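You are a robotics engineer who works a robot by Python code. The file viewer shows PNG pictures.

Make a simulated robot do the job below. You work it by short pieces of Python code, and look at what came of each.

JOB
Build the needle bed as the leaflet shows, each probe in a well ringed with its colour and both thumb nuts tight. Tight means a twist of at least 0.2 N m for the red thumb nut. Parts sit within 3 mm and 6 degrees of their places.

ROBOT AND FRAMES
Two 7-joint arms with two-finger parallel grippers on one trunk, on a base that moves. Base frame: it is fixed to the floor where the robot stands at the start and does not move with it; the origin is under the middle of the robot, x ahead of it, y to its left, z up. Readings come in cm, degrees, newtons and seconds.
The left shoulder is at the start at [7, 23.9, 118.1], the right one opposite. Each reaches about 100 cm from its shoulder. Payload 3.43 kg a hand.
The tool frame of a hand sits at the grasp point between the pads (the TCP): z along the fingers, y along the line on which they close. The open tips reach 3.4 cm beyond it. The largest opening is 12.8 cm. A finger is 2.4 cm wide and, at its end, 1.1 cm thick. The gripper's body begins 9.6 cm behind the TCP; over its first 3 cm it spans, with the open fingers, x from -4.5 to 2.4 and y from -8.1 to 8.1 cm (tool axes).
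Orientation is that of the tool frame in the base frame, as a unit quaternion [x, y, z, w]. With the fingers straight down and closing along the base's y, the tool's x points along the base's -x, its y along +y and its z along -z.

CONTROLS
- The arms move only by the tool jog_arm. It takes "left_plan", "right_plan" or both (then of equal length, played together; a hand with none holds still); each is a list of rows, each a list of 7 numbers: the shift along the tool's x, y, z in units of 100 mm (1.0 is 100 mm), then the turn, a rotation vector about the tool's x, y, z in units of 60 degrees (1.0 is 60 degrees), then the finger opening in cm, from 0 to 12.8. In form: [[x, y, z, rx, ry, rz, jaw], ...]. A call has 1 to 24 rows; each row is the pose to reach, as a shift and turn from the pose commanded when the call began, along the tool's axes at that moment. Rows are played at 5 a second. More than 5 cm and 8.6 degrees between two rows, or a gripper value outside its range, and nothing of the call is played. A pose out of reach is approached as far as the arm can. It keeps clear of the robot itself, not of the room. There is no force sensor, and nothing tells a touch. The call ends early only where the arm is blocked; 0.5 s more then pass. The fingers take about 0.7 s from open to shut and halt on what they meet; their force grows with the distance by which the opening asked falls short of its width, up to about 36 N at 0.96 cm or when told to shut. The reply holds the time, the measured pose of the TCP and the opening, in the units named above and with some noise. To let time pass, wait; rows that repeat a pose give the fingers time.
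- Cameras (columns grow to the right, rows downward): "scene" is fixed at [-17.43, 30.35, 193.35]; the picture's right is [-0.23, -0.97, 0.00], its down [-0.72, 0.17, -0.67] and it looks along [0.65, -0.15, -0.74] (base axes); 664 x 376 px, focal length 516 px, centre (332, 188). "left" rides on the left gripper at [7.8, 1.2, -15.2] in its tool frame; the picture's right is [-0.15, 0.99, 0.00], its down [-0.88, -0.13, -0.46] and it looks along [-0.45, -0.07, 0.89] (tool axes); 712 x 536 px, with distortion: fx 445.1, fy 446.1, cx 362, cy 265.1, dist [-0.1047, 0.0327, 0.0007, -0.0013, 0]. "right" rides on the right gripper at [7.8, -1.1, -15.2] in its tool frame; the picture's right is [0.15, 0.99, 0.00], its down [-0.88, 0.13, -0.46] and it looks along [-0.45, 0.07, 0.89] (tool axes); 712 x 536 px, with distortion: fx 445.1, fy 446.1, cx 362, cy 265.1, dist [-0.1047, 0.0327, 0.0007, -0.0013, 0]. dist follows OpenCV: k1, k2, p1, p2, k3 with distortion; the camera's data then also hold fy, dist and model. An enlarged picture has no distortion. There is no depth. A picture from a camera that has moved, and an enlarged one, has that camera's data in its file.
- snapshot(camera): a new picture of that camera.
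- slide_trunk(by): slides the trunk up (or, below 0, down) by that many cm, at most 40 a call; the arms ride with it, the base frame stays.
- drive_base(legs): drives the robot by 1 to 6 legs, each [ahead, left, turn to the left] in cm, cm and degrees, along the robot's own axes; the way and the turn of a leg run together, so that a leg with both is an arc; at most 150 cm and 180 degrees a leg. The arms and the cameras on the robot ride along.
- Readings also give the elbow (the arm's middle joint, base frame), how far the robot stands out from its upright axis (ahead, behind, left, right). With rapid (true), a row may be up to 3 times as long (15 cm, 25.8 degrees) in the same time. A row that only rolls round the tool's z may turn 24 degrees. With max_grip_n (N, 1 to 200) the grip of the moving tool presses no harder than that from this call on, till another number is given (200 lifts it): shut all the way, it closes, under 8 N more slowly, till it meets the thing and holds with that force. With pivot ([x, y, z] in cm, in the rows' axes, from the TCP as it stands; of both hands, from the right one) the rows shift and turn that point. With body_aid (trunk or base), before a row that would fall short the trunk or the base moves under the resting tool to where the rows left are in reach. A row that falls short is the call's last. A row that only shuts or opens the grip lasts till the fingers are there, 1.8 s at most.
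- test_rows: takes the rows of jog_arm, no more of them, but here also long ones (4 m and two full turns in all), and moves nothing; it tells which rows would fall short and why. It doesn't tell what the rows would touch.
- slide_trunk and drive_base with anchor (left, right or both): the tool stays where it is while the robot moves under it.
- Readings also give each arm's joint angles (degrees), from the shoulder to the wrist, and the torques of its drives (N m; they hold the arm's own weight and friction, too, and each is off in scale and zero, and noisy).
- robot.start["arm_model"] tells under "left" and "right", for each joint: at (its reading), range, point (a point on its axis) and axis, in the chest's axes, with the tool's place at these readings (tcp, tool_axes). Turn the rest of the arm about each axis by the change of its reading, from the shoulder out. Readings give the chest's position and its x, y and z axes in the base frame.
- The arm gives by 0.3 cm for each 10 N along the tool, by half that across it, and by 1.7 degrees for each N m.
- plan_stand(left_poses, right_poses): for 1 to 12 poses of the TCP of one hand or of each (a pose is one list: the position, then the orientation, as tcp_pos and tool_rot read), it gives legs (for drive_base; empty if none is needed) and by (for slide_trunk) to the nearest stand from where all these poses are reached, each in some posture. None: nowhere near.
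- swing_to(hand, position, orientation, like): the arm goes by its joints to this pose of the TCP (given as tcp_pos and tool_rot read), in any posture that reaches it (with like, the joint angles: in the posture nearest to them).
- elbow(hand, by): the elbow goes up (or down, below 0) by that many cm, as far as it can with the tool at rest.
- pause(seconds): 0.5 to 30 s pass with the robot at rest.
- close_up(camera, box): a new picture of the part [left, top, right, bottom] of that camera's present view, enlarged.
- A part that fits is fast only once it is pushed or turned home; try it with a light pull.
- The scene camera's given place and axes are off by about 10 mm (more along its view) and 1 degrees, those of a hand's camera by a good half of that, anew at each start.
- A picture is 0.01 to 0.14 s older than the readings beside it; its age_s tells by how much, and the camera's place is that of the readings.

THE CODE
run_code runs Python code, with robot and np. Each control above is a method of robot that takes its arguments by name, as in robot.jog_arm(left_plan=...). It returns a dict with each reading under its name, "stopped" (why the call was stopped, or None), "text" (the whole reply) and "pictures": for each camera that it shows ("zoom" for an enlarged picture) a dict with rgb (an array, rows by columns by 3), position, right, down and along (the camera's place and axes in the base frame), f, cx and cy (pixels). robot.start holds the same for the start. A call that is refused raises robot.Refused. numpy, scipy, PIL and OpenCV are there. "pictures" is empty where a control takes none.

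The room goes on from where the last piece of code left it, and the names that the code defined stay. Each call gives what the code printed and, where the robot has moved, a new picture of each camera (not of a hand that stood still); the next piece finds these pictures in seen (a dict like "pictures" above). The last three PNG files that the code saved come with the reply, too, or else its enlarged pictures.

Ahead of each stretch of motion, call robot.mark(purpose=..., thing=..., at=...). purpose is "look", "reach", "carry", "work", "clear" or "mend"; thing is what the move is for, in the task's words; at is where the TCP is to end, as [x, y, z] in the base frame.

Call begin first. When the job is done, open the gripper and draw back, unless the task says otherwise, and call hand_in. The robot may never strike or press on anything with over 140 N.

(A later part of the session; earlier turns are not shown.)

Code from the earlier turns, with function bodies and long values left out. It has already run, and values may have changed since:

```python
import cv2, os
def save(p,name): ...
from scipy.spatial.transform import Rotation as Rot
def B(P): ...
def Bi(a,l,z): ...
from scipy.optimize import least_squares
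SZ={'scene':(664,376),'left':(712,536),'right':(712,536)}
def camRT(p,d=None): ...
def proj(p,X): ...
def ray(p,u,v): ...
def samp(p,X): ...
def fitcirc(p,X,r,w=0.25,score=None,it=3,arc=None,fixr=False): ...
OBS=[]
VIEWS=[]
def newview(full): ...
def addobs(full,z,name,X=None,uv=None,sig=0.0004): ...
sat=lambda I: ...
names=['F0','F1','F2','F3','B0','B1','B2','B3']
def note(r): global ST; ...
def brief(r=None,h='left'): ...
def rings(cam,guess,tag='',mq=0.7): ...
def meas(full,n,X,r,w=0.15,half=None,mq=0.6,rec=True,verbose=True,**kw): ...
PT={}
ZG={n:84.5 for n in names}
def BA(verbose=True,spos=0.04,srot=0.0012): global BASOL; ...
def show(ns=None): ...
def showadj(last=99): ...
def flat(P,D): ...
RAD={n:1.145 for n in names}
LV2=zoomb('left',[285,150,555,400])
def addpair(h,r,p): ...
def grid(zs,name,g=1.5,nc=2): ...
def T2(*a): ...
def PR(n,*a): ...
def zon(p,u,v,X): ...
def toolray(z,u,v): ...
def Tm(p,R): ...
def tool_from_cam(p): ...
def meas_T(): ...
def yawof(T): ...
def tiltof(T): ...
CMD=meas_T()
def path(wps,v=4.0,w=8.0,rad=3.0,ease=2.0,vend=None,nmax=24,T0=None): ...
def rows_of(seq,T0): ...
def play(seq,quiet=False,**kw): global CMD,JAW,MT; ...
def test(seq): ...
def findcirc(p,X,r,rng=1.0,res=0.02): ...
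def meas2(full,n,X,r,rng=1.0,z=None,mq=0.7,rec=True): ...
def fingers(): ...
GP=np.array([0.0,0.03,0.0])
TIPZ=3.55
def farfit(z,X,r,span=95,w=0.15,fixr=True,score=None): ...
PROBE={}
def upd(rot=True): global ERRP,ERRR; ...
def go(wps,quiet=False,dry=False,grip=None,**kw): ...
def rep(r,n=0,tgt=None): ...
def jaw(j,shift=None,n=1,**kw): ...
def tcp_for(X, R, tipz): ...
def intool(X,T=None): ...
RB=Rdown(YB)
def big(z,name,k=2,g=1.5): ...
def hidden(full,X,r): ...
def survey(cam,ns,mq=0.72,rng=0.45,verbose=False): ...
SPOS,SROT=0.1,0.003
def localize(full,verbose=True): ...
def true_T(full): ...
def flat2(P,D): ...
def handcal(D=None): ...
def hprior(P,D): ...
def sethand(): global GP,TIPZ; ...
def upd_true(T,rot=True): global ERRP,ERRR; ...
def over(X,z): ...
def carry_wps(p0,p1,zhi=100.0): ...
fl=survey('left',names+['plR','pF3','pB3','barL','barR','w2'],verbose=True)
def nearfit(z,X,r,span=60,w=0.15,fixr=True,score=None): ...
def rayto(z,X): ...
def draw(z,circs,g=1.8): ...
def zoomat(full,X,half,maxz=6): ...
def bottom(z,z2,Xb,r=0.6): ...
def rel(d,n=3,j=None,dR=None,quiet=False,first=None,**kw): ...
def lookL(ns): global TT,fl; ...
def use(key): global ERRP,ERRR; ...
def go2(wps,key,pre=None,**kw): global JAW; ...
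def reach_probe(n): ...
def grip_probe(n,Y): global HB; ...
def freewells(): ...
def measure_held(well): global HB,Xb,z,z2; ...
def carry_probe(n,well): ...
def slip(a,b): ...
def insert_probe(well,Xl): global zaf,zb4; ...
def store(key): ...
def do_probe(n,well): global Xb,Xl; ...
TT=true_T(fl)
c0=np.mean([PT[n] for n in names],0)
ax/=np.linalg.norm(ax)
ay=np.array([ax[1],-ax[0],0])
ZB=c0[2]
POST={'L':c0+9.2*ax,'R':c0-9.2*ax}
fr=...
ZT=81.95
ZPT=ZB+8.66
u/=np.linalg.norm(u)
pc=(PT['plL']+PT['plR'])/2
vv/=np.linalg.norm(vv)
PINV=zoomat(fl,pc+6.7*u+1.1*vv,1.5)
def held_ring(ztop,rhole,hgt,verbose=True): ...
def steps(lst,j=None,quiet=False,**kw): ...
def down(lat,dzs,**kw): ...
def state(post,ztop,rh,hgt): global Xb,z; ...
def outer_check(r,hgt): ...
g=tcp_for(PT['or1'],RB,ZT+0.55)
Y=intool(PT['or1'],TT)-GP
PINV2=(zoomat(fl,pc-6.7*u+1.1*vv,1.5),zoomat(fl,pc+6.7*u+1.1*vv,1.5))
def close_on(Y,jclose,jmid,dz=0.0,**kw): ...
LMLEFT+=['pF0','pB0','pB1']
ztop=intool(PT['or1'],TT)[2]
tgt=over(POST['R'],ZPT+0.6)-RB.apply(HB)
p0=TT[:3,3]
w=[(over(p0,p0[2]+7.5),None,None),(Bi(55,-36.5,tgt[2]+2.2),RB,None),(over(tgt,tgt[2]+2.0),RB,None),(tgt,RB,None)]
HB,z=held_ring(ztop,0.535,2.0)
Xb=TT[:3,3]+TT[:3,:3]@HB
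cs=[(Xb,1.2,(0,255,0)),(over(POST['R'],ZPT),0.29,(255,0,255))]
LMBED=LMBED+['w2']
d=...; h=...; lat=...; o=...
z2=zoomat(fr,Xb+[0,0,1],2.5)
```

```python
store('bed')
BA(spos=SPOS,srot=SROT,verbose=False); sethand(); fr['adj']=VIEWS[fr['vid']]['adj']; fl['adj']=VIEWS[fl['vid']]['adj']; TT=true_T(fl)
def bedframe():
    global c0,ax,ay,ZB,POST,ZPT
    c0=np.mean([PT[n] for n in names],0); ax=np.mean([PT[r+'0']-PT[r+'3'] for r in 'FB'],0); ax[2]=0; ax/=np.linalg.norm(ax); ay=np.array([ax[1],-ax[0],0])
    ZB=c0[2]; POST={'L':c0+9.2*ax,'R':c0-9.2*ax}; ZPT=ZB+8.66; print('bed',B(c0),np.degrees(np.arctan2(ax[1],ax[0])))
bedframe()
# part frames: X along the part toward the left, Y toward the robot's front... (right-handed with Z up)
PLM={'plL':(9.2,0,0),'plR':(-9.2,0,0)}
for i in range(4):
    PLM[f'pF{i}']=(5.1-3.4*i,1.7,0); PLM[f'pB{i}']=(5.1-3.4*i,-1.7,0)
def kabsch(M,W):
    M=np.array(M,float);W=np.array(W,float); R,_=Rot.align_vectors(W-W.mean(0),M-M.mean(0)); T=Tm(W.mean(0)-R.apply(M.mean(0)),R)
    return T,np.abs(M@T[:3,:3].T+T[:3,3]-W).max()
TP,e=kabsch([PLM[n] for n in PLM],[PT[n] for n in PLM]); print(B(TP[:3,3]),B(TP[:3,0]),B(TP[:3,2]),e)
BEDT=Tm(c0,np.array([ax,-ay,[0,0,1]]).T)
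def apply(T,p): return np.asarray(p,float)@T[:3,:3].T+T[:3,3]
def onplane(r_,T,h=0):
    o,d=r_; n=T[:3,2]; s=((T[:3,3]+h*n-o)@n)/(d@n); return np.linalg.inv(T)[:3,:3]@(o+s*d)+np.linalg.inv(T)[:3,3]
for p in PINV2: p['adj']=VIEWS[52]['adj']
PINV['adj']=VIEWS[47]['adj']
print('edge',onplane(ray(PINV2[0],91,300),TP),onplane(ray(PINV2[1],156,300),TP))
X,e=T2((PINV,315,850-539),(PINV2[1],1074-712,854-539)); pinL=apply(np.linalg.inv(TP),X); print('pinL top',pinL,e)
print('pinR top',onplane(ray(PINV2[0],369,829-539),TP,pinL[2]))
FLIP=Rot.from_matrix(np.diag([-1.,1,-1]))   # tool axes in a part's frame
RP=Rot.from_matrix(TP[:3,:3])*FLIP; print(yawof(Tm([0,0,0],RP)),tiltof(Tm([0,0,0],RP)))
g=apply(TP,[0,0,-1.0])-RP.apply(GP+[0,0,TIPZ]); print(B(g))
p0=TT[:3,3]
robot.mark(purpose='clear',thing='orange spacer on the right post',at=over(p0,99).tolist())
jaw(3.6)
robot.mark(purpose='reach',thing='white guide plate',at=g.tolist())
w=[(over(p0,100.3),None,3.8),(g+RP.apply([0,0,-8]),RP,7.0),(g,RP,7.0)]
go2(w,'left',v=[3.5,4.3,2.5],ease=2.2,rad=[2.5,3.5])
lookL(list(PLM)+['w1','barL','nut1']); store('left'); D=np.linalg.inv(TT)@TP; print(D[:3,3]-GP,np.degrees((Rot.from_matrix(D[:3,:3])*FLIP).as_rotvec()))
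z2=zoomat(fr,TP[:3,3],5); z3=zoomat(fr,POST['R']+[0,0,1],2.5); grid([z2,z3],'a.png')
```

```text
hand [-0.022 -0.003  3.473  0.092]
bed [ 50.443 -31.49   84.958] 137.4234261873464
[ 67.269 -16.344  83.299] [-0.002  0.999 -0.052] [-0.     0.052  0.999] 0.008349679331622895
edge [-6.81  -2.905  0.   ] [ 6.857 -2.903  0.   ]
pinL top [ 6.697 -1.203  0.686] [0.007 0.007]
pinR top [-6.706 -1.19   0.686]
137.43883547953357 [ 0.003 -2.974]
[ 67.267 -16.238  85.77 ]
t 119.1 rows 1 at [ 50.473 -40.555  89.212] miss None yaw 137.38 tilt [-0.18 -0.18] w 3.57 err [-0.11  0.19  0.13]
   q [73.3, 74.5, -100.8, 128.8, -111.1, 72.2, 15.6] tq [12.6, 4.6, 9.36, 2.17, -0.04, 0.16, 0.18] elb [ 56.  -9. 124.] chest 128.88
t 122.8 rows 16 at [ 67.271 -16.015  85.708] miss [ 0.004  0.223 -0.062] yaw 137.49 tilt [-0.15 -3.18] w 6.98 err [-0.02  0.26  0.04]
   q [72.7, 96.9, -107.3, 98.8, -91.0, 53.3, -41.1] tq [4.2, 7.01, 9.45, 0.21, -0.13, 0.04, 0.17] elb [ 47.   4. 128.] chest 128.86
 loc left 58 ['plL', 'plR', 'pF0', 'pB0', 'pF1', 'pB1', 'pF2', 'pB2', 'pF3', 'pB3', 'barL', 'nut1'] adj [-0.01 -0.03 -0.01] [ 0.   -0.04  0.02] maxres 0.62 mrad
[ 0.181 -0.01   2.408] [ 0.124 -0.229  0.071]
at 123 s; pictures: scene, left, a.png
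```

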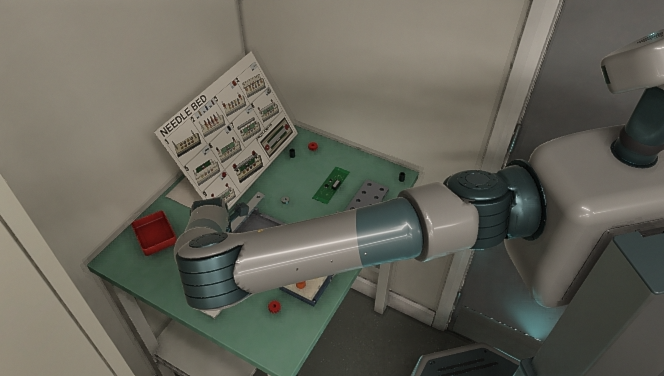

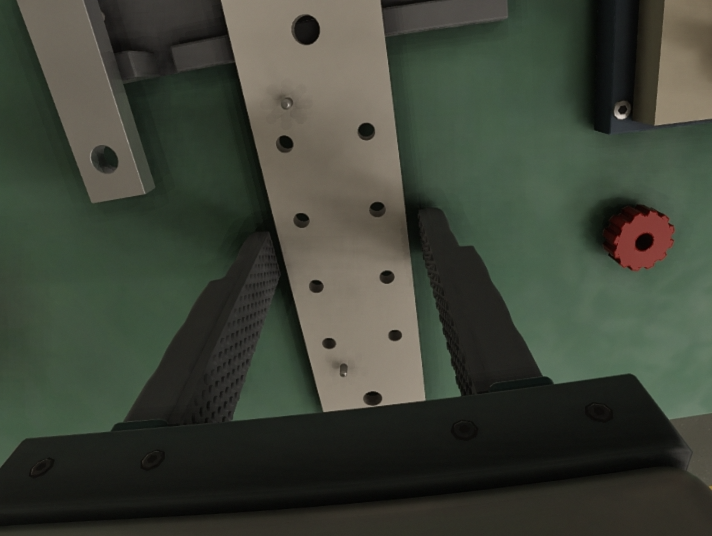

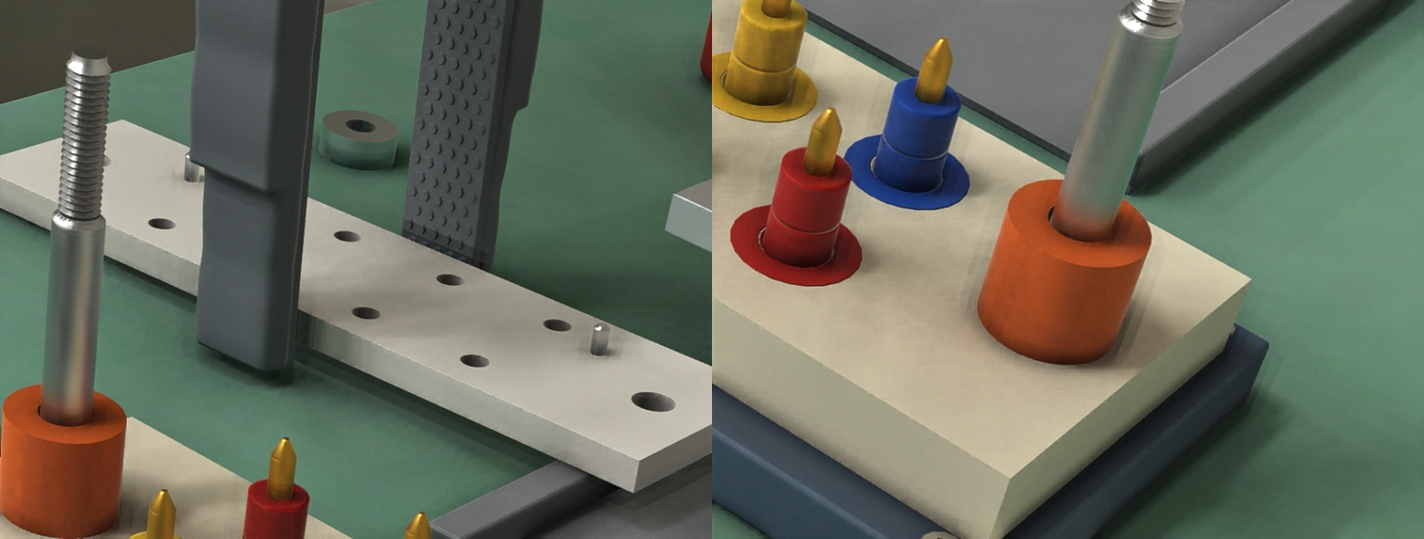

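```python
def part_pose(full,model,rad,T0,rng=0.35,mq=0.7,srot=0.03,extra=None,verbose=True):
    ob=[];W,H=SZ[full['cam']]
    for n,m in model.items():
        X=apply(T0,m); uu,v_=proj(full,X)
        if not(10<uu<W-10 and 8<v_<H-10): continue
        if full['cam']=='left' and hidden(full,X,0.1): continue
        z=zoomat(full,X,rad[n]+rng+0.2); X1=findcirc(z,X,rad[n],rng); X2,r_,q=fitcirc(z,X1,rad[n],w=0.1)
        if q>mq and abs(r_-rad[n])<0.045: ob.append((n,np.array(m,float),X2))
    R,t=camRT(full)
    def T_(x): return Tm(T0[:3,3]+x[:3],Rot.from_rotvec(x[3:]).as_matrix()@T0[:3,:3])
    def pr(X): Y=(X-t)@R; return Y[...,:2]/Y[...,2:]
    M=np.array([o[1] for o in ob]); U=pr(np.array([o[2] for o in ob]))
    f=lambda x:np.r_[((pr(apply(T_(x),M))-U)/0.0003).ravel(),x[:3]/0.3,x[3:]/srot]
    s=least_squares(f,np.zeros(6),loss='soft_l1',x_scale=[.1]*3+[.01]*3)
    if verbose: print(' part',[o[0] for o in ob],'maxres',round(np.abs(s.fun[:-6]).max()*0.3,2),'mrad')
    return T_(s.x)
def inhand(Tp):
    D=np.linalg.inv(TT)@Tp; print(' in hand',(D[:3,3]-GP).round(3),np.degrees((Rot.from_matrix(D[:3,:3])*FLIP).as_rotvec()).round(2)); return D
def onbed(Tp):
    D=np.linalg.inv(BEDT)@Tp; print(' on bed (x left,y front,z)',D[:3,3].round(3),'rot',np.degrees(Rot.from_matrix(D[:3,:3]).as_rotvec()).round(2)); return D
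jaw(4.6)
LMBED=[n for n in LMBED if n[0]!='p']; LMLEFT=[n for n in LMLEFT if n[0]!='p']
lookL(['barL','nut1','scLB','w1']); Tp=part_pose(fl,PLM,RAD,TP); HD=inhand(Tp)
PTH=0.8
Tt=BEDT@Tm([0,0,8.66+0.7+PTH],np.eye(3))@np.linalg.inv(HD); tgt=Tt[:3,3]; Rt=Rot.from_matrix(Tt[:3,:3])
robot.mark(purpose='carry',thing='white guide plate onto the posts',at=(tgt-[0,0,7.36]).tolist())
p0=TT[:3,3]
w=[(over(p0,p0[2]+7.5),None,None),(Bi(57.5,-26,tgt[2]+2.0),Rt,None),(over(tgt,tgt[2]+1.8),Rt,None),(tgt,Rt,None)]
go2(w,'bed',v=[2.6,3.5,3,1.4],ease=2.5,rad=[3,3,1.5])
lookL(LMBED); Tp=part_pose(fl,PLM,RAD,TT@HD); HD=inhand(Tp); onbed(Tp)
def postviews(Tp,rh=0.535,th=0.8):
    ims=[]
    for k,s in (('L',1),('R',-1)):
        cs=[(apply(Tp,[9.2*s,0,0]),rh,(0,255,0)),(over(POST[k],ZPT),0.29,(255,0,255))]
        ims+=[draw(zoomat(fl,apply(Tp,[9.2*s,0,0]),1.5),cs,1.5),draw(zoomat(fr,apply(Tp,[9.2*s,0,-1]),2.5),cs,1.5)]
    return ims
grid(postviews(Tp),'a.png',g=1)
```

```text
t 123.8 rows 1 at [ 67.325 -16.277  85.754] miss None yaw 137.45 tilt [-0.33 -3.26] w 5.71 err [ 0.04 -0.    0.08]
   q [72.7, 96.8, -107.2, 98.7, -90.8, 53.5, -41.2] tq [5.24, 7.7, 9.45, -0.55, -0.08, 0.15, 0.1] elb [ 47.   4. 128.] chest 128.86
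 loc left 59 ['barL', 'nut1', 'scLB'] adj [-0.04  0.12  0.09] [-0.01  0.12  0.26] maxres 10.04 mrad
 part ['plL', 'plR', 'pF0', 'pB0', 'pF1', 'pB1', 'pF2', 'pB2', 'pF3', 'pB3'] maxres 0.24 mrad
 in hand [0.129 0.009 2.43 ] [ 0.31 -0.28 -0.04]
t 127.0 rows 14 at [ 50.267 -31.563  97.727] miss [-0.196 -0.192  0.179] yaw 137.54 tilt [-0.45 -0.33] w 5.71 err [-0.32 -0.05  0.23]
   q [78.2, 92.4, -93.9, 137.7, -101.2, 78.8, 4.2] tq [5.84, 3.1, 9.59, 1.43, -0.2, 0.08, 0.12] elb [ 50.   2. 128.] chest 128.91
 loc left 60 ['barL'] adj [0.02 0.01 0.03] [ 0.08 -0.02 -0.  ] maxres 0.01 mrad
 part ['plL', 'plR', 'pF0', 'pB0', 'pF1', 'pB1', 'pF2', 'pB2', 'pF3', 'pB3'] maxres 0.11 mrad
 in hand [0.133 0.009 2.433] [ 0.31 -0.28 -0.03]
 on bed (x left,y front,z) [-0.173  0.158 10.371] rot [0.07 0.01 0.14]
at 127 s; pictures: scene, left, a.png
```

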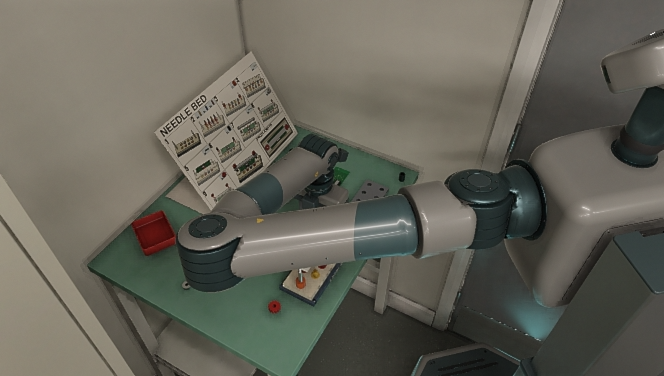

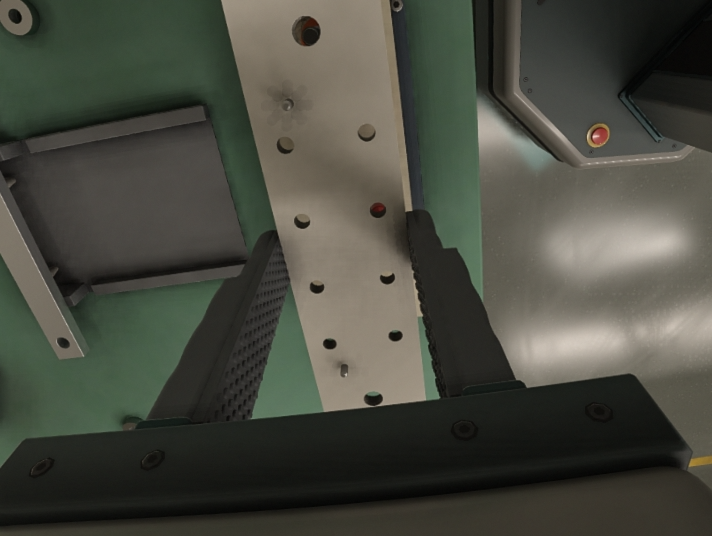

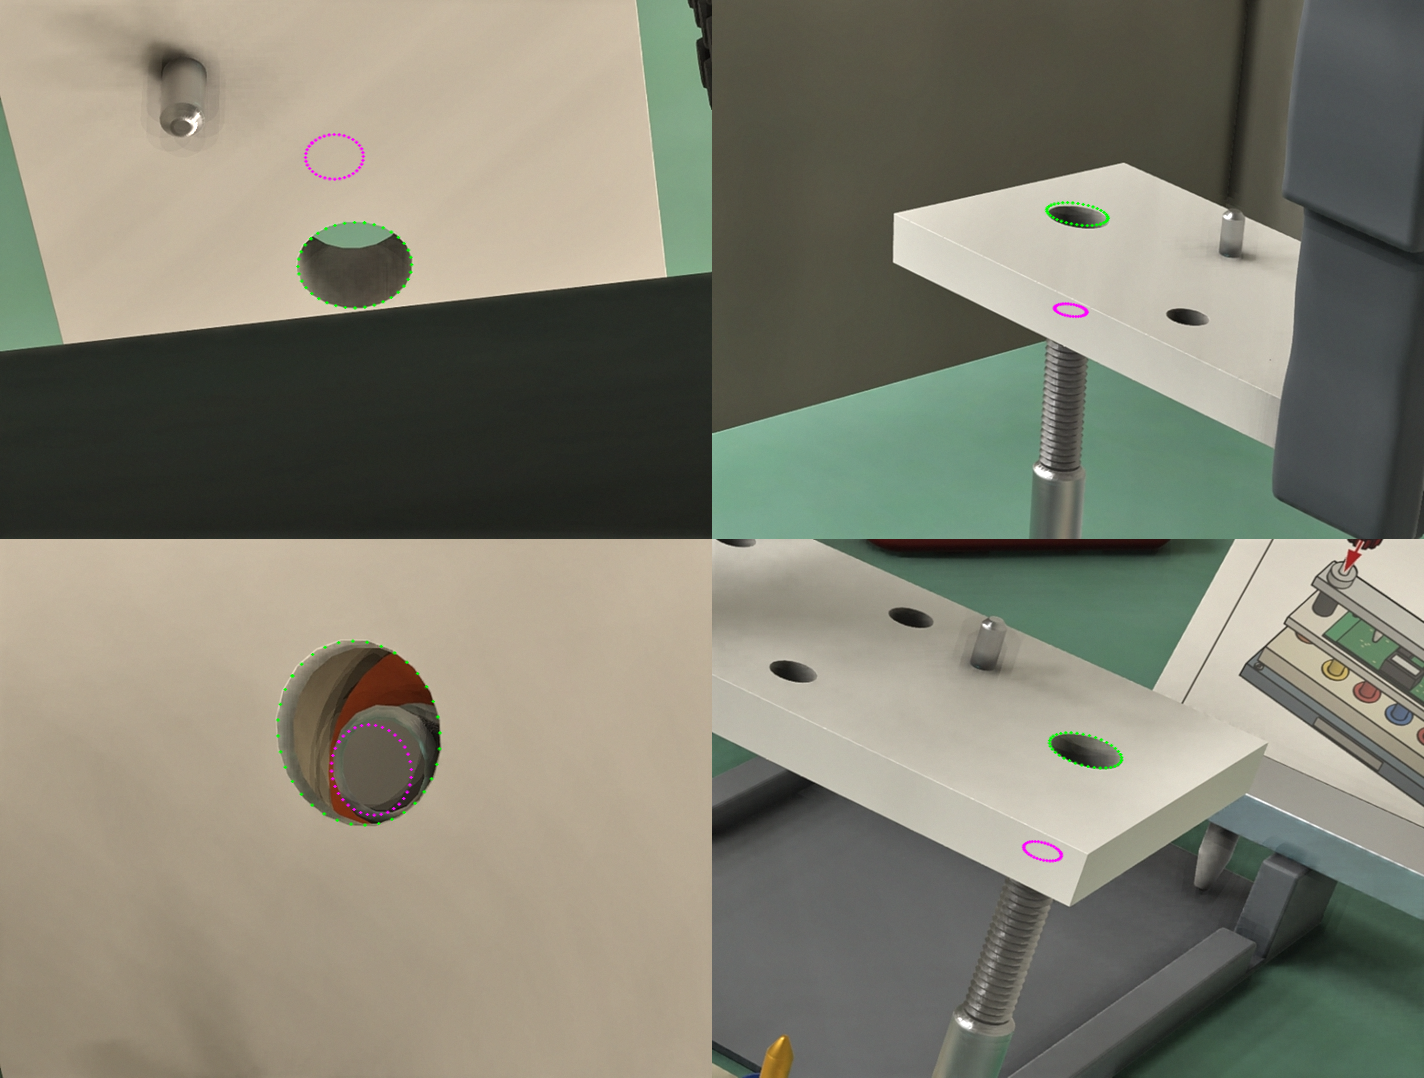

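```python
OBS[:]=[o for o in OBS if o['v']!=59]
for k in 'LR': PT['top'+k]=over(POST[k],ZPT); RAD['top'+k]=0.29; ZG['top'+k]=ZPT
def joint(model,HD,mq=0.7,verbose=True):
    """refine the left hand's pose with the right camera's view of the held part"""
    global TT
    Tp=TT@HD; ob=[]
    for n,m in model.items():
        X=apply(Tp,m); z=zoomat(fr,X,RAD[n]+0.6); X2,r_,q=fitcirc(z,X,RAD[n],w=0.2)
        X2,r_,q=fitcirc(z,X2,RAD[n],w=0.12)
        if q>mq and abs(r_-RAD[n])<0.04: ob.append((n,np.array(m,float),X2))
    R,t=camRT(fr); pr=lambda X:((X-t)@R)[...,:2]/((X-t)@R)[...,2:]
    lo=[o for o in OBS if o['v']==fl['vid']]; V=VIEWS[fl['vid']]
    P=np.array([PT[o['name']] for o in lo]).reshape(-1,3); xy=np.array([o['xy'] for o in lo]).reshape(-1,2)
    M=np.array([o[1] for o in ob]).reshape(-1,3); U=pr(np.array([o[2] for o in ob]).reshape(-1,3))
    def f(a):
        V['adj']=a; Rl,tl=camRT(V); Y=(P-tl)@Rl
        return np.r_[((Y[:,:2]/Y[:,2:]-xy)/0.0004).ravel(),((pr(apply(true_T(V)@HD,M))-U)/0.0006).ravel(),a/np.array([SPOS]*3+[SROT]*3)]
    s=least_squares(f,fl['adj'],loss='soft_l1',x_scale=[.1]*3+[.003]*3); V['adj']=fl['adj']=s.x; TT=true_T(fl)
    if verbose: print(' joint',[o[0] for o in ob],'adj',B(s.x[:3]).round(2),np.degrees(s.x[3:]).round(2),'maxres',np.abs(s.fun[:-6]).max().round(1))
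    return TT@HD
zz=zoomat(fl,PT['topR'],0.8); X2,r_,q=fitcirc(zz,PT['topR'],0.29,w=0.07); print(B(X2-PT['topR']),r_,q)
if q>0.6 and abs(r_-0.29)<0.025: addobs(fl,zz,'topR',X2)
Tp=joint(PLM,HD); D=onbed(Tp)
def correction(Tp,Ttarget,gain=1.0,tilt=False):
    """world shift of the TCP and rotvec that bring the held part over its target (height unchanged)"""
    rv=Rot.from_matrix(Ttarget[:3,:3]@Tp[:3,:3].T).as_rotvec()*gain
    if not tilt: rv[:2]=0
    newp=TT[:3,3]+Rot.from_rotvec(rv).apply(Tp[:3,3]-TT[:3,3]); d=(Ttarget[:3,3]-Tp[:3,3])*gain-(newp-Tp[:3,3]); d[2]=0
    return d,rv
def down2(d,rv,dzs,**kw): return steps([(d-[0,0,dz],rv) for dz in dzs],**kw)
d,rv=correction(Tp,BEDT); h=D[2,3]-PTH-8.66
down2(d,rv,[0.15,0.55*h,h+0.1,h+1.1,h+2.0,h+2.4])
def pstate(model):
    global Tp,D,HD
    lookL(LMBED+['topL','topR']); Tp=part_pose(fl,model,RAD,TT@HD); HD=inhand(Tp); Tp=joint(model,HD); D=onbed(Tp)
pstate(PLM)
grid(postviews(Tp),'a.png',g=1)
```

```text
[-0.061 -0.014  0.   ] 0.3518935352759758 0.6555555555555556
 joint ['plL', 'plR', 'pF0', 'pB1', 'pF2', 'pB2', 'pF3', 'pB3'] adj [ 0.07  0.02 -0.01] [ 0.07 -0.07  0.08] maxres 0.2
 on bed (x left,y front,z) [-0.177  0.115 10.329] rot [0.04 0.06 0.22]
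t 128.7 rows 6 at [ 50.506 -31.412  94.472] miss None yaw 137.15 tilt [-0.46 -0.29] w 5.71 err [-0.2  -0.08  0.25]
   q [74.4, 91.0, -96.7, 135.9, -105.9, 74.2, 4.3] tq [6.39, 4.77, 8.22, 1.27, -0.2, 0.09, 0.13] elb [ 50.   1. 128.] chest 128.91
 loc left 61 ['barL'] adj [ 0.01 -0.06 -0.03] [-0.1  -0.05 -0.08] maxres 0.03 mrad
 part ['plL', 'plR', 'pF0', 'pB0', 'pF1', 'pB1', 'pF2', 'pB2', 'pF3', 'pB3'] maxres 0.16 mrad
 in hand [0.134 0.008 2.43 ] [ 0.27 -0.33 -0.05]
 joint ['plL', 'pF0', 'pB1', 'pF2', 'pB2', 'pF3', 'pB3'] adj [-0.   -0.08 -0.13] [ 0.02 -0.09 -0.03] maxres 0.4
 on bed (x left,y front,z) [-0.144 -0.064  6.951] rot [ 0.12  0.02 -0.26]
at 129 s; pictures: scene, left, a.png
```

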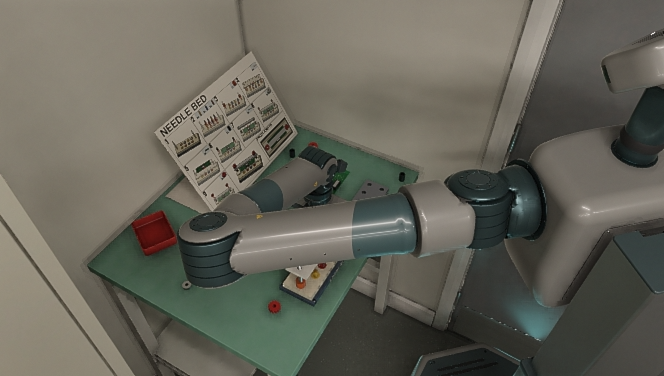

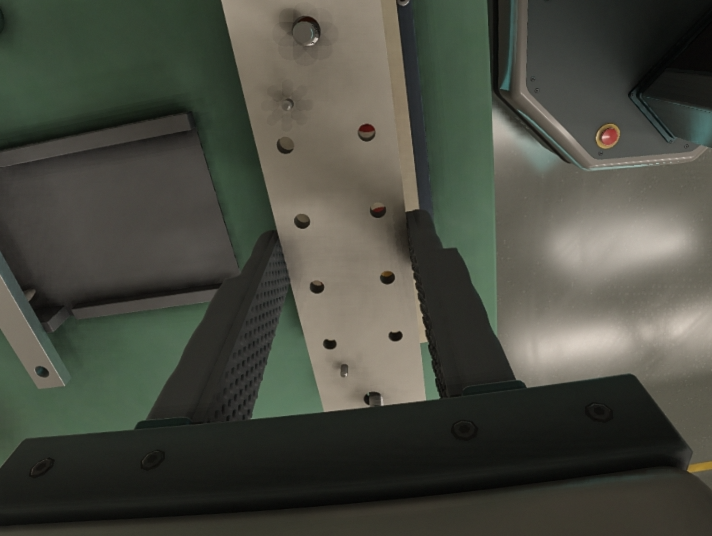

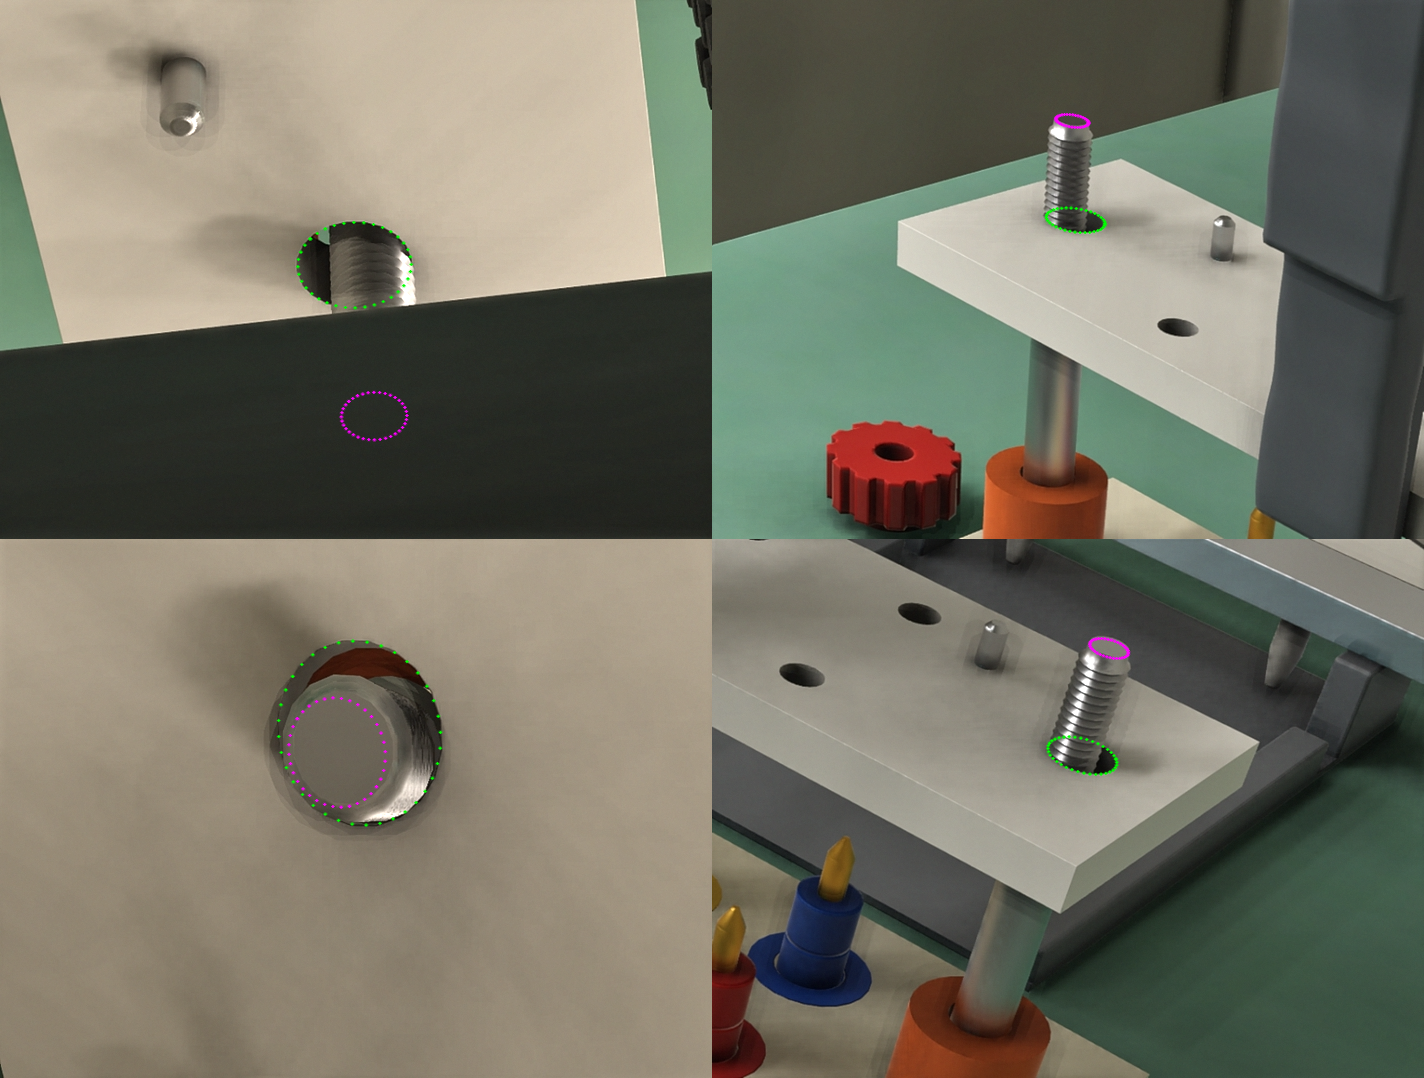

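```python
d,rv=correction(Tp,BEDT,0.85)
down2(d,rv,[0.1,0.4,0.9,1.5])
pstate(PLM)
if D[2,3]<5.7:
    d,rv=correction(Tp,BEDT,0.5); h=D[2,3]-PTH-2.95
    down2(d,rv,[0.25*h,0.75*h,h]); pstate(PLM)
ims=[zoomat(fl,apply(Tp,[-3.4,0,0]),3),zoomat(fr,apply(Tp,[-2.5,0,-1.5]),4.5)]; grid(ims,'a.png')
```

```text
t 130.0 rows 4 at [ 50.447 -31.319  92.768] miss None yaw 137.42 tilt [-0.47 -0.55] w 5.71 err [-0.2  -0.11  0.04]
   q [72.6, 90.6, -97.8, 135.1, -108.0, 72.1, 4.8] tq [5.75, 5.99, 8.09, 1.02, -0.66, 0.64, -0.05] elb [ 50.   1. 128.] chest 128.89
 loc left 62 ['barL'] adj [0.04 0.01 0.05] [ 0.12 -0.04 -0.02] maxres 0.02 mrad
 part ['pF0', 'pB0', 'pF1', 'pB1', 'pF2', 'pB2', 'pF3', 'pB3'] maxres 0.12 mrad
 in hand [0.13  0.008 2.44 ] [ 0.26 -0.39 -0.05]
 joint ['plL', 'plR', 'pF0', 'pB1', 'pF2', 'pB2', 'pF3', 'pB3'] adj [ 0.02 -0.04  0.07] [ 0.15  0.06 -0.03] maxres 0.6
 on bed (x left,y front,z) [ 0.041 -0.021  5.465] rot [0.14 0.01 0.01]
t 131.1 rows 3 at [ 50.478 -31.108  91.138] miss None yaw 137.39 tilt [-0.55 -0.38] w 5.71 err [-0.16  0.13  0.13]
   q [70.8, 89.7, -99.0, 133.9, -110.0, 69.7, 5.2] tq [6.18, 7.78, 8.01, -0.01, -1.29, 1.08, 0.07] elb [ 50.   0. 127.] chest 128.89
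 loc left 63 ['scRB'] adj [ 0.02 -0.13  0.02] [-0.09 -0.14 -0.03] maxres 0.04 mrad
 part ['pF0', 'pB0', 'pF1', 'pB1', 'pF2', 'pB2', 'pF3', 'pB3'] maxres 0.28 mrad
 in hand [0.131 0.008 2.438] [ 0.24 -0.37 -0.05]
 joint ['plR', 'pF0', 'pB1', 'pF2', 'pB2', 'pF3', 'pB3'] adj [ 0.04 -0.18  0.03] [-0.06 -0.01 -0.  ] maxres 0.4
 on bed (x left,y front,z) [ 0.059 -0.039  3.77 ] rot [0.34 0.06 0.01]
at 131 s; pictures: scene, left, a.png
```

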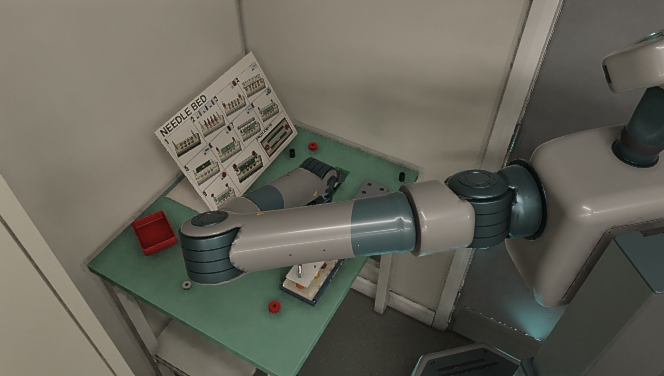

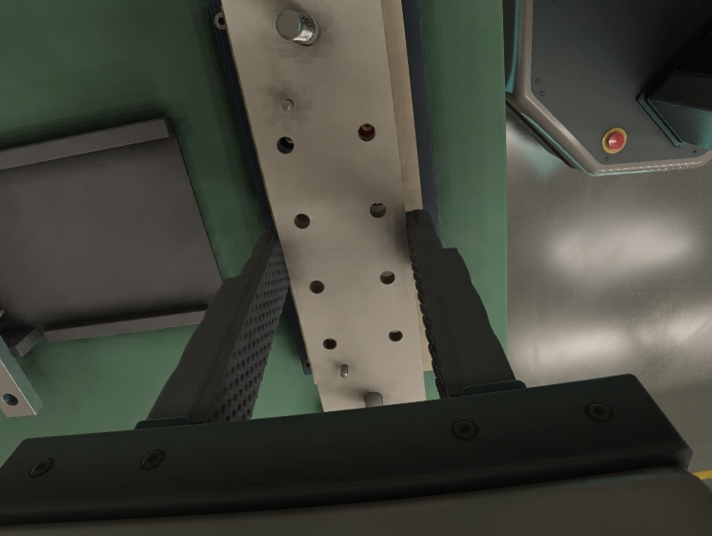

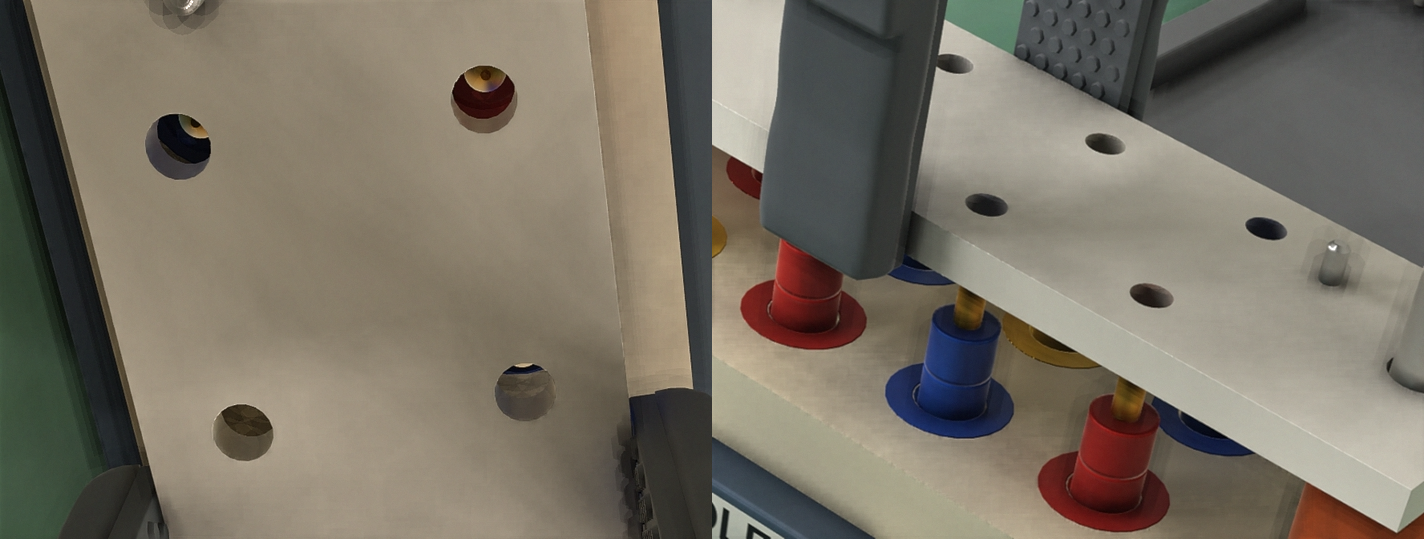

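```python
d=-0.10*ax-0.08*ay; h=D[2,3]-2.8+0.02
down2(d,np.zeros(3),[0.2*h,0.6*h,0.9*h,h]); pstate(PLM)
ims=[zoomat(fl,apply(Tp,[-3.4,0,0]),3),zoomat(fr,apply(Tp,[-2.5,0,-1.5]),4.5),zoomat(fr,apply(Tp,[-9.2,0,-1.0]),2.5),zoomat(fr,apply(Tp,[9.2,0,-1.0]),2.5)]; grid(ims,'a.png')
```

```text
t 132.0 rows 4 at [ 50.481 -31.439  90.154] miss None yaw 137.34 tilt [-0.38 -0.43] w 5.71 err [-0.08 -0.1   0.13]
   q [69.7, 88.9, -99.6, 133.4, -111.6, 68.8, 6.2] tq [6.25, 7.14, 8.61, 1.38, -0.55, 0.02, 0.1] elb [ 50.   0. 127.] chest 128.97
 loc left 64 ['topR'] adj [ 0.33 -0.07  0.04] [ 0.12 -0.17  0.02] maxres 0.06 mrad
 part ['plL', 'pF0', 'pB0', 'pF1', 'pB1', 'pF2', 'pB2', 'pF3', 'pB3'] maxres 0.22 mrad
 in hand [0.131 0.008 2.44 ] [ 0.28 -0.46 -0.05]
 joint [] adj [ 0.35 -0.07  0.02] [ 0.06 -0.06  0.01] maxres 0.1
 on bed (x left,y front,z) [-0.154 -0.397  2.774] rot [ 0.01 -0.02 -0.02]
at 132 s; pictures: scene, left, a.png
```

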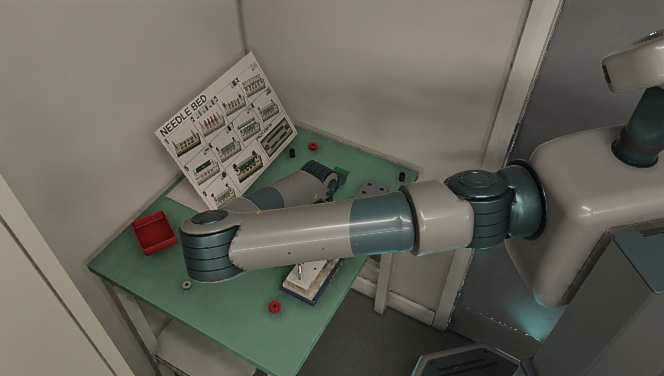

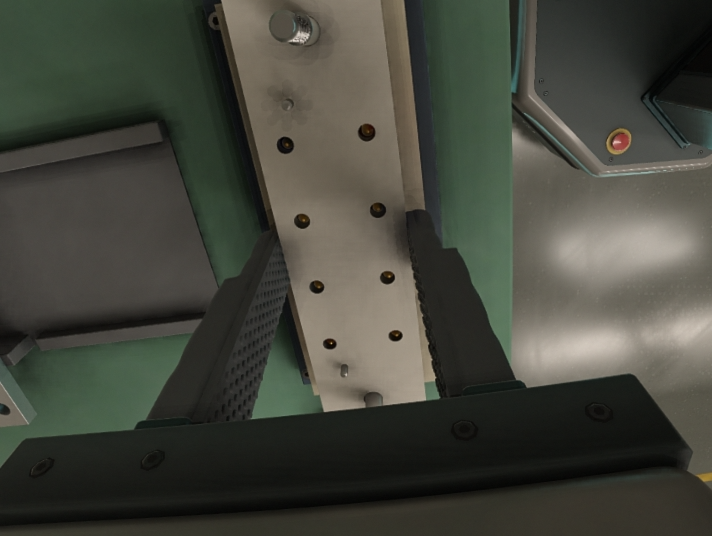

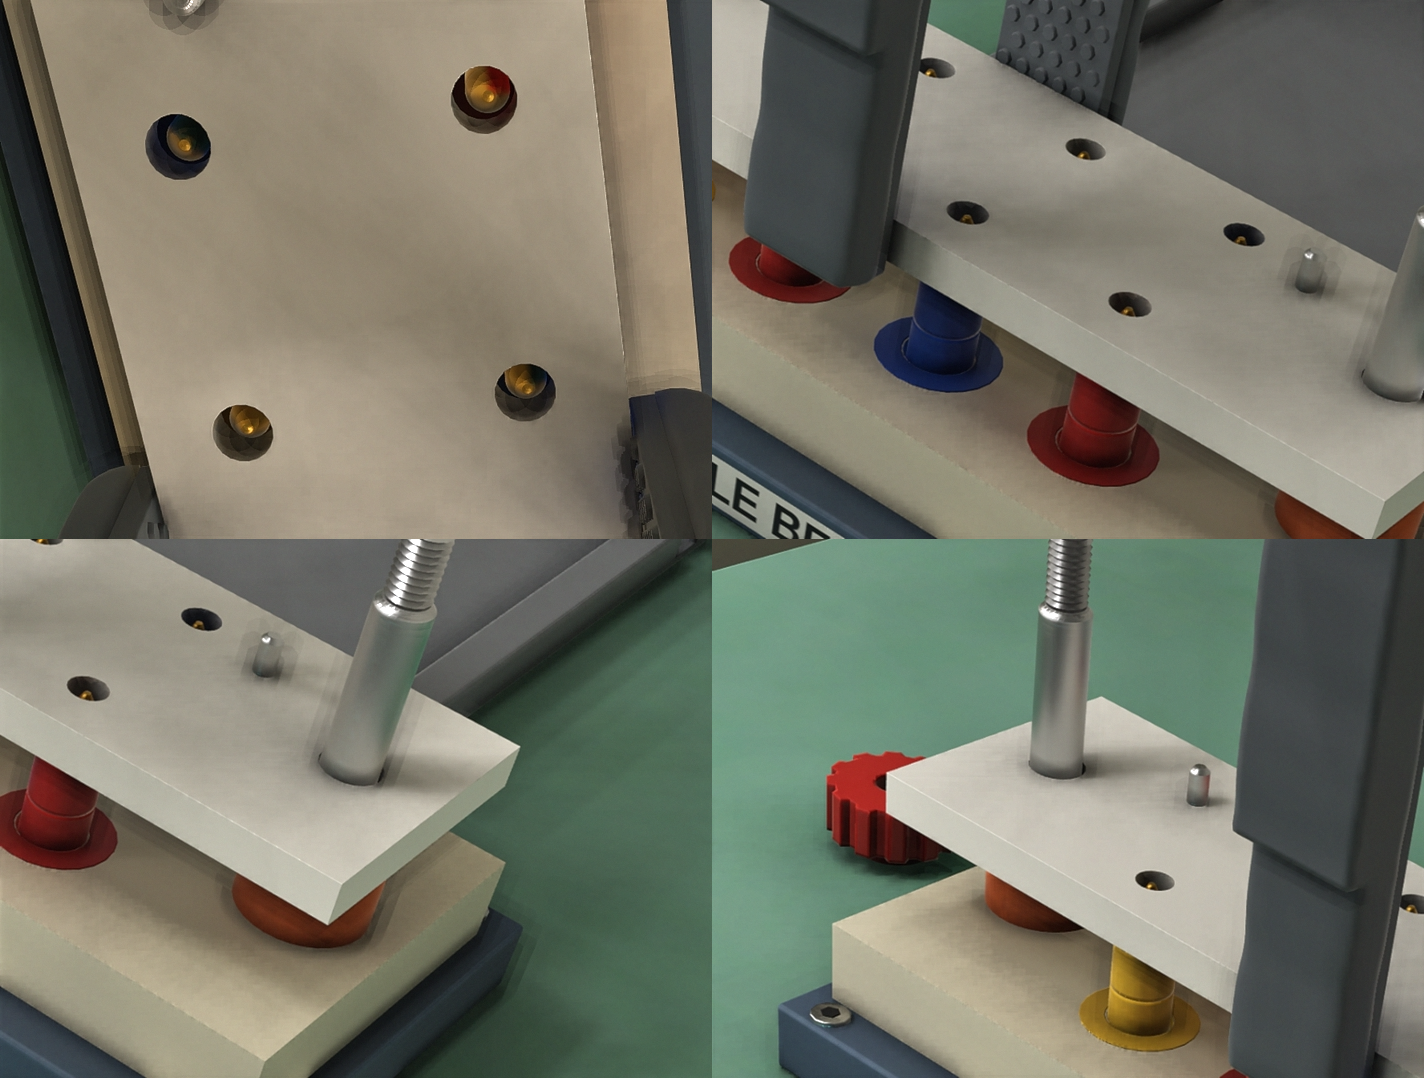

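```python
OBS[:]=[o for o in OBS if not o['name'].startswith('top')]
fl['adj']=VIEWS[fl['vid']]['adj']=np.zeros(6); TT=true_T(fl); Tp=joint(PLM,HD,mq=0.55); D=onbed(Tp)
# board
PCBM={'pcbL':(6.7,-1.2,0),'pcbR':(-6.7,-1.2,0)}
u=PT['pcbL']-PT['pcbR']; print(np.linalg.norm(u)); u[2]=0; u/=np.linalg.norm(u); Rb=np.array([u,np.cross([0,0,1],u),[0,0,1]]).T
TB=Tm((PT['pcbL']+PT['pcbR'])/2+1.2*Rb[:,1],Rb); print(B(TB[:3,3]),np.degrees(np.arctan2(u[1],u[0])))
zc=zoomat(fr,TB[:3,3]+[0,0,0.5],2.5); ZC=zc
LV2['adj']=VIEWS[9]['adj']
for uv in ((667,617),(774,680),(921,303)): print(onplane(ray(LV2,uv[0]/2,uv[1]/2),TB))
big(zc,'a.png',k=1.5,g=2.2)
cr=LV2['rgb'][200:290,370:470]; save(cv2.resize(np.clip(cr*2.2,0,255).astype(np.uint8),None,fx=8,fy=8,interpolation=cv2.INTER_CUBIC),'b.png')
```

```text
joint ['plL', 'plR', 'pF0', 'pB0', 'pB1', 'pF2', 'pB2', 'pF3', 'pB3'] adj [0.01 0.08 0.03] [ 0.    0.01 -0.02] maxres 4.9
 on bed (x left,y front,z) [ 0.001 -0.031  2.787] rot [ 0.1  -0.03 -0.05]
13.406482341378718
[ 61.632 -57.601  82.126] 138.52471408181947
[-7.298  2.5    0.   ]
[-7.356 -2.476  0.   ]
[7.397 2.5   0.   ]
at 132 s; pictures: a.png, b.png
```

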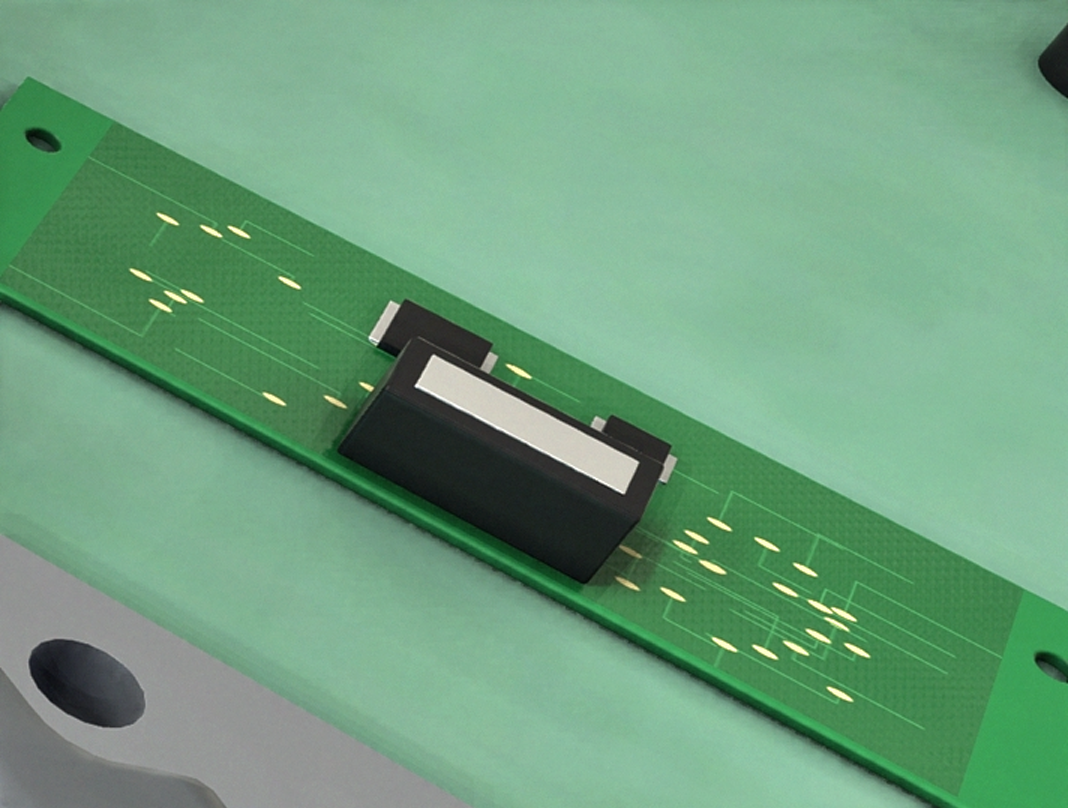

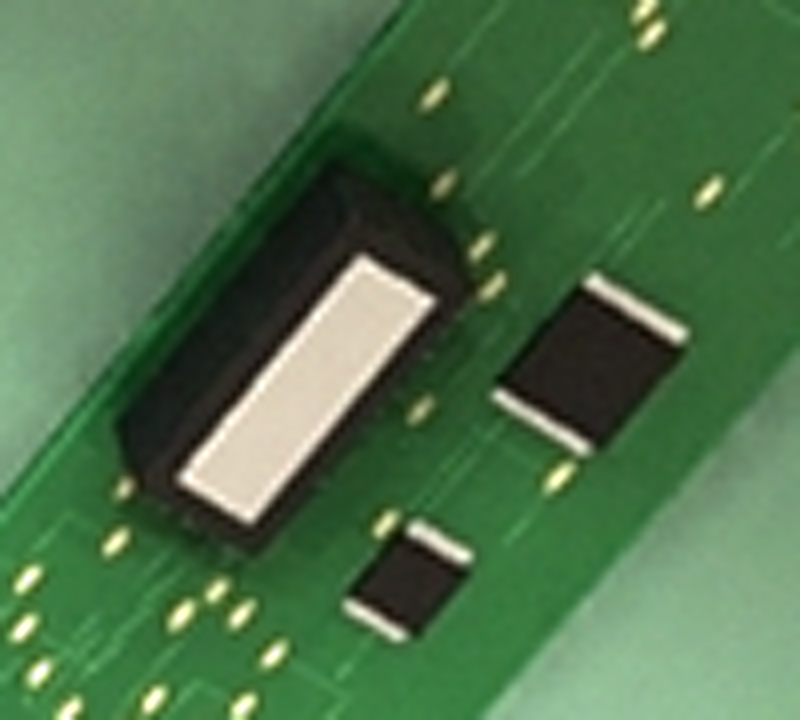

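```python
iTB=np.linalg.inv(TB)
def lv(u,v): return (LV2,370+u/8,200+v/8)
def rc(u,v): return (ZC,u/1.5,v/1.5)
for a,b in ((rc(416,386),lv(362,253)),(rc(430,354),lv(438,300)),(rc(639,461),lv(251,524)),(rc(625,493),lv(178,478))):
    X,e=T2(a,b); print('grey corner',apply(iTB,X),e)
for uv in ((338,453),(586,584)): print('foot',onplane(ray(*rc(*uv)),TB))
for uv in ((387,387),(412,337),(664,462),(641,518)): print('top',onplane(ray(*rc(*uv)),TB,1.2))
for a,b in ((rc(393,301),lv(688,334)),(rc(677,458),lv(404,641))):
    X,e=T2(a,b); print('chip',apply(iTB,X),e)
```

```text
grey corner [1.307 1.887 1.219] [0.012 0.012]
grey corner [1.324 1.055 1.21 ] [0.01 0.01]
grey corner [-1.296  1.086  1.252] [0.006 0.006]
grey corner [-1.288  1.907  1.268] [0.008 0.008]
foot [1.561 2.126 0.   ]
foot [-1.6    2.086  0.   ]
top [1.574 2.174 1.2  ]
top [1.609 0.887 1.2  ]
top [-1.555  0.761  1.2  ]
top [-1.581  2.118  1.2  ]
chip [ 1.909 -1.551  0.066] [0.003 0.003]
chip [-1.923 -1.38   0.042] [0.004 0.004]
at 132 s; pictures: none, as the robot has not moved
```

```python
store('bed')
RPB=Rot.from_matrix(TB[:3,:3])*FLIP
g=apply(TB,[0,1.48,0.35])-RPB.apply(GP+[0,0,TIPZ]); print(B(g))
p0=TT[:3,3]
robot.mark(purpose='clear',thing='white guide plate on the spacers',at=over(p0,99).tolist())
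jaw(7.0)
robot.mark(purpose='reach',thing='green board, by its connector',at=g.tolist())
w=[(over(p0,100.0),None,7.0),(Bi(54.5,-43,99.6),RPB,4.5),(over(g,g[2]+6.5),RPB,2.8),(g,RPB,2.8)]
go2(w,'rack',v=[3.5,4.3,4,2.3],ease=2.2,rad=[2.5,3,3])
for n in PROBE:   # the rack's empty holes as landmarks
    PT['h'+n]=over(PT[n],83.33); RAD['h'+n]=0.66; ZG['h'+n]=83.33
fl=survey('left',['pcbL','pcbR','w2','nut2','bk2','bk1']+['h'+n for n in PROBE],verbose=True); localize(fl); TT=true_T(fl); store('rack')
inhand(TB)
z=zoomat(fl,apply(TB,[0,1.5,1]),2.5); z2=zoomat(fr,c0+[0,0,3],5.5); grid([z,z2],'a.png')
```

```text
[ 60.15  -57.654  85.949]
t 132.6 rows 1 at [ 50.676 -31.351  90.128] miss None yaw 137.32 tilt [-0.28 -0.42] w 7.02 err [ 0.12 -0.02  0.11]
   q [69.6, 88.9, -99.7, 133.2, -111.6, 68.5, 6.0] tq [7.15, 6.71, 8.51, 2.29, -0.1, 0.18, 0.17] elb [ 51.  -0. 127.] chest 128.96
t 136.1 rows 15 at [ 60.315 -57.599  86.044] miss [0.165 0.055 0.095] yaw 138.58 tilt [-0.23 -0.02] w 2.85 err [0.03 0.12 0.25]
   q [74.5, 51.7, -96.9, 95.5, -101.9, 72.1, 5.2] tq [21.11, 3.41, 10.42, 1.37, -0.17, 0.05, 0.14] elb [ 59. -25. 121.] chest 128.88
left pcbL [0.05  0.141 0.   ] 0.268 0.91 True
left pcbR [0.036 0.067 0.   ] 0.243 0.98 True
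left hb3 [0.059 0.062 0.   ] 0.656 1.0 True
left hb2 [0.067 0.04  0.   ] 0.657 1.0 True
left hb1 [0.07  0.017 0.   ] 0.657 1.0 True
left hb0 [ 0.081 -0.003  0.   ] 0.657 1.0 True
left hf3 [0.083 0.071 0.   ] 0.656 1.0 True
left hf2 [0.089 0.048 0.   ] 0.657 1.0 True
left hf1 [0.095 0.021 0.   ] 0.657 1.0 True
left hf0 [0.101 0.007 0.   ] 0.657 1.0 True
 loc left 65 ['pcbL', 'pcbR', 'hb3', 'hb2', 'hb1', 'hb0', 'hf3', 'hf2', 'hf1', 'hf0'] adj [ 0.03 -0.1   0.04] [-0.09  0.2   0.03] maxres 3.49 mrad
 in hand [-0.017 -1.374  3.954] [0.43 0.07 0.09]
at 136 s; pictures: scene, left, a.png
```

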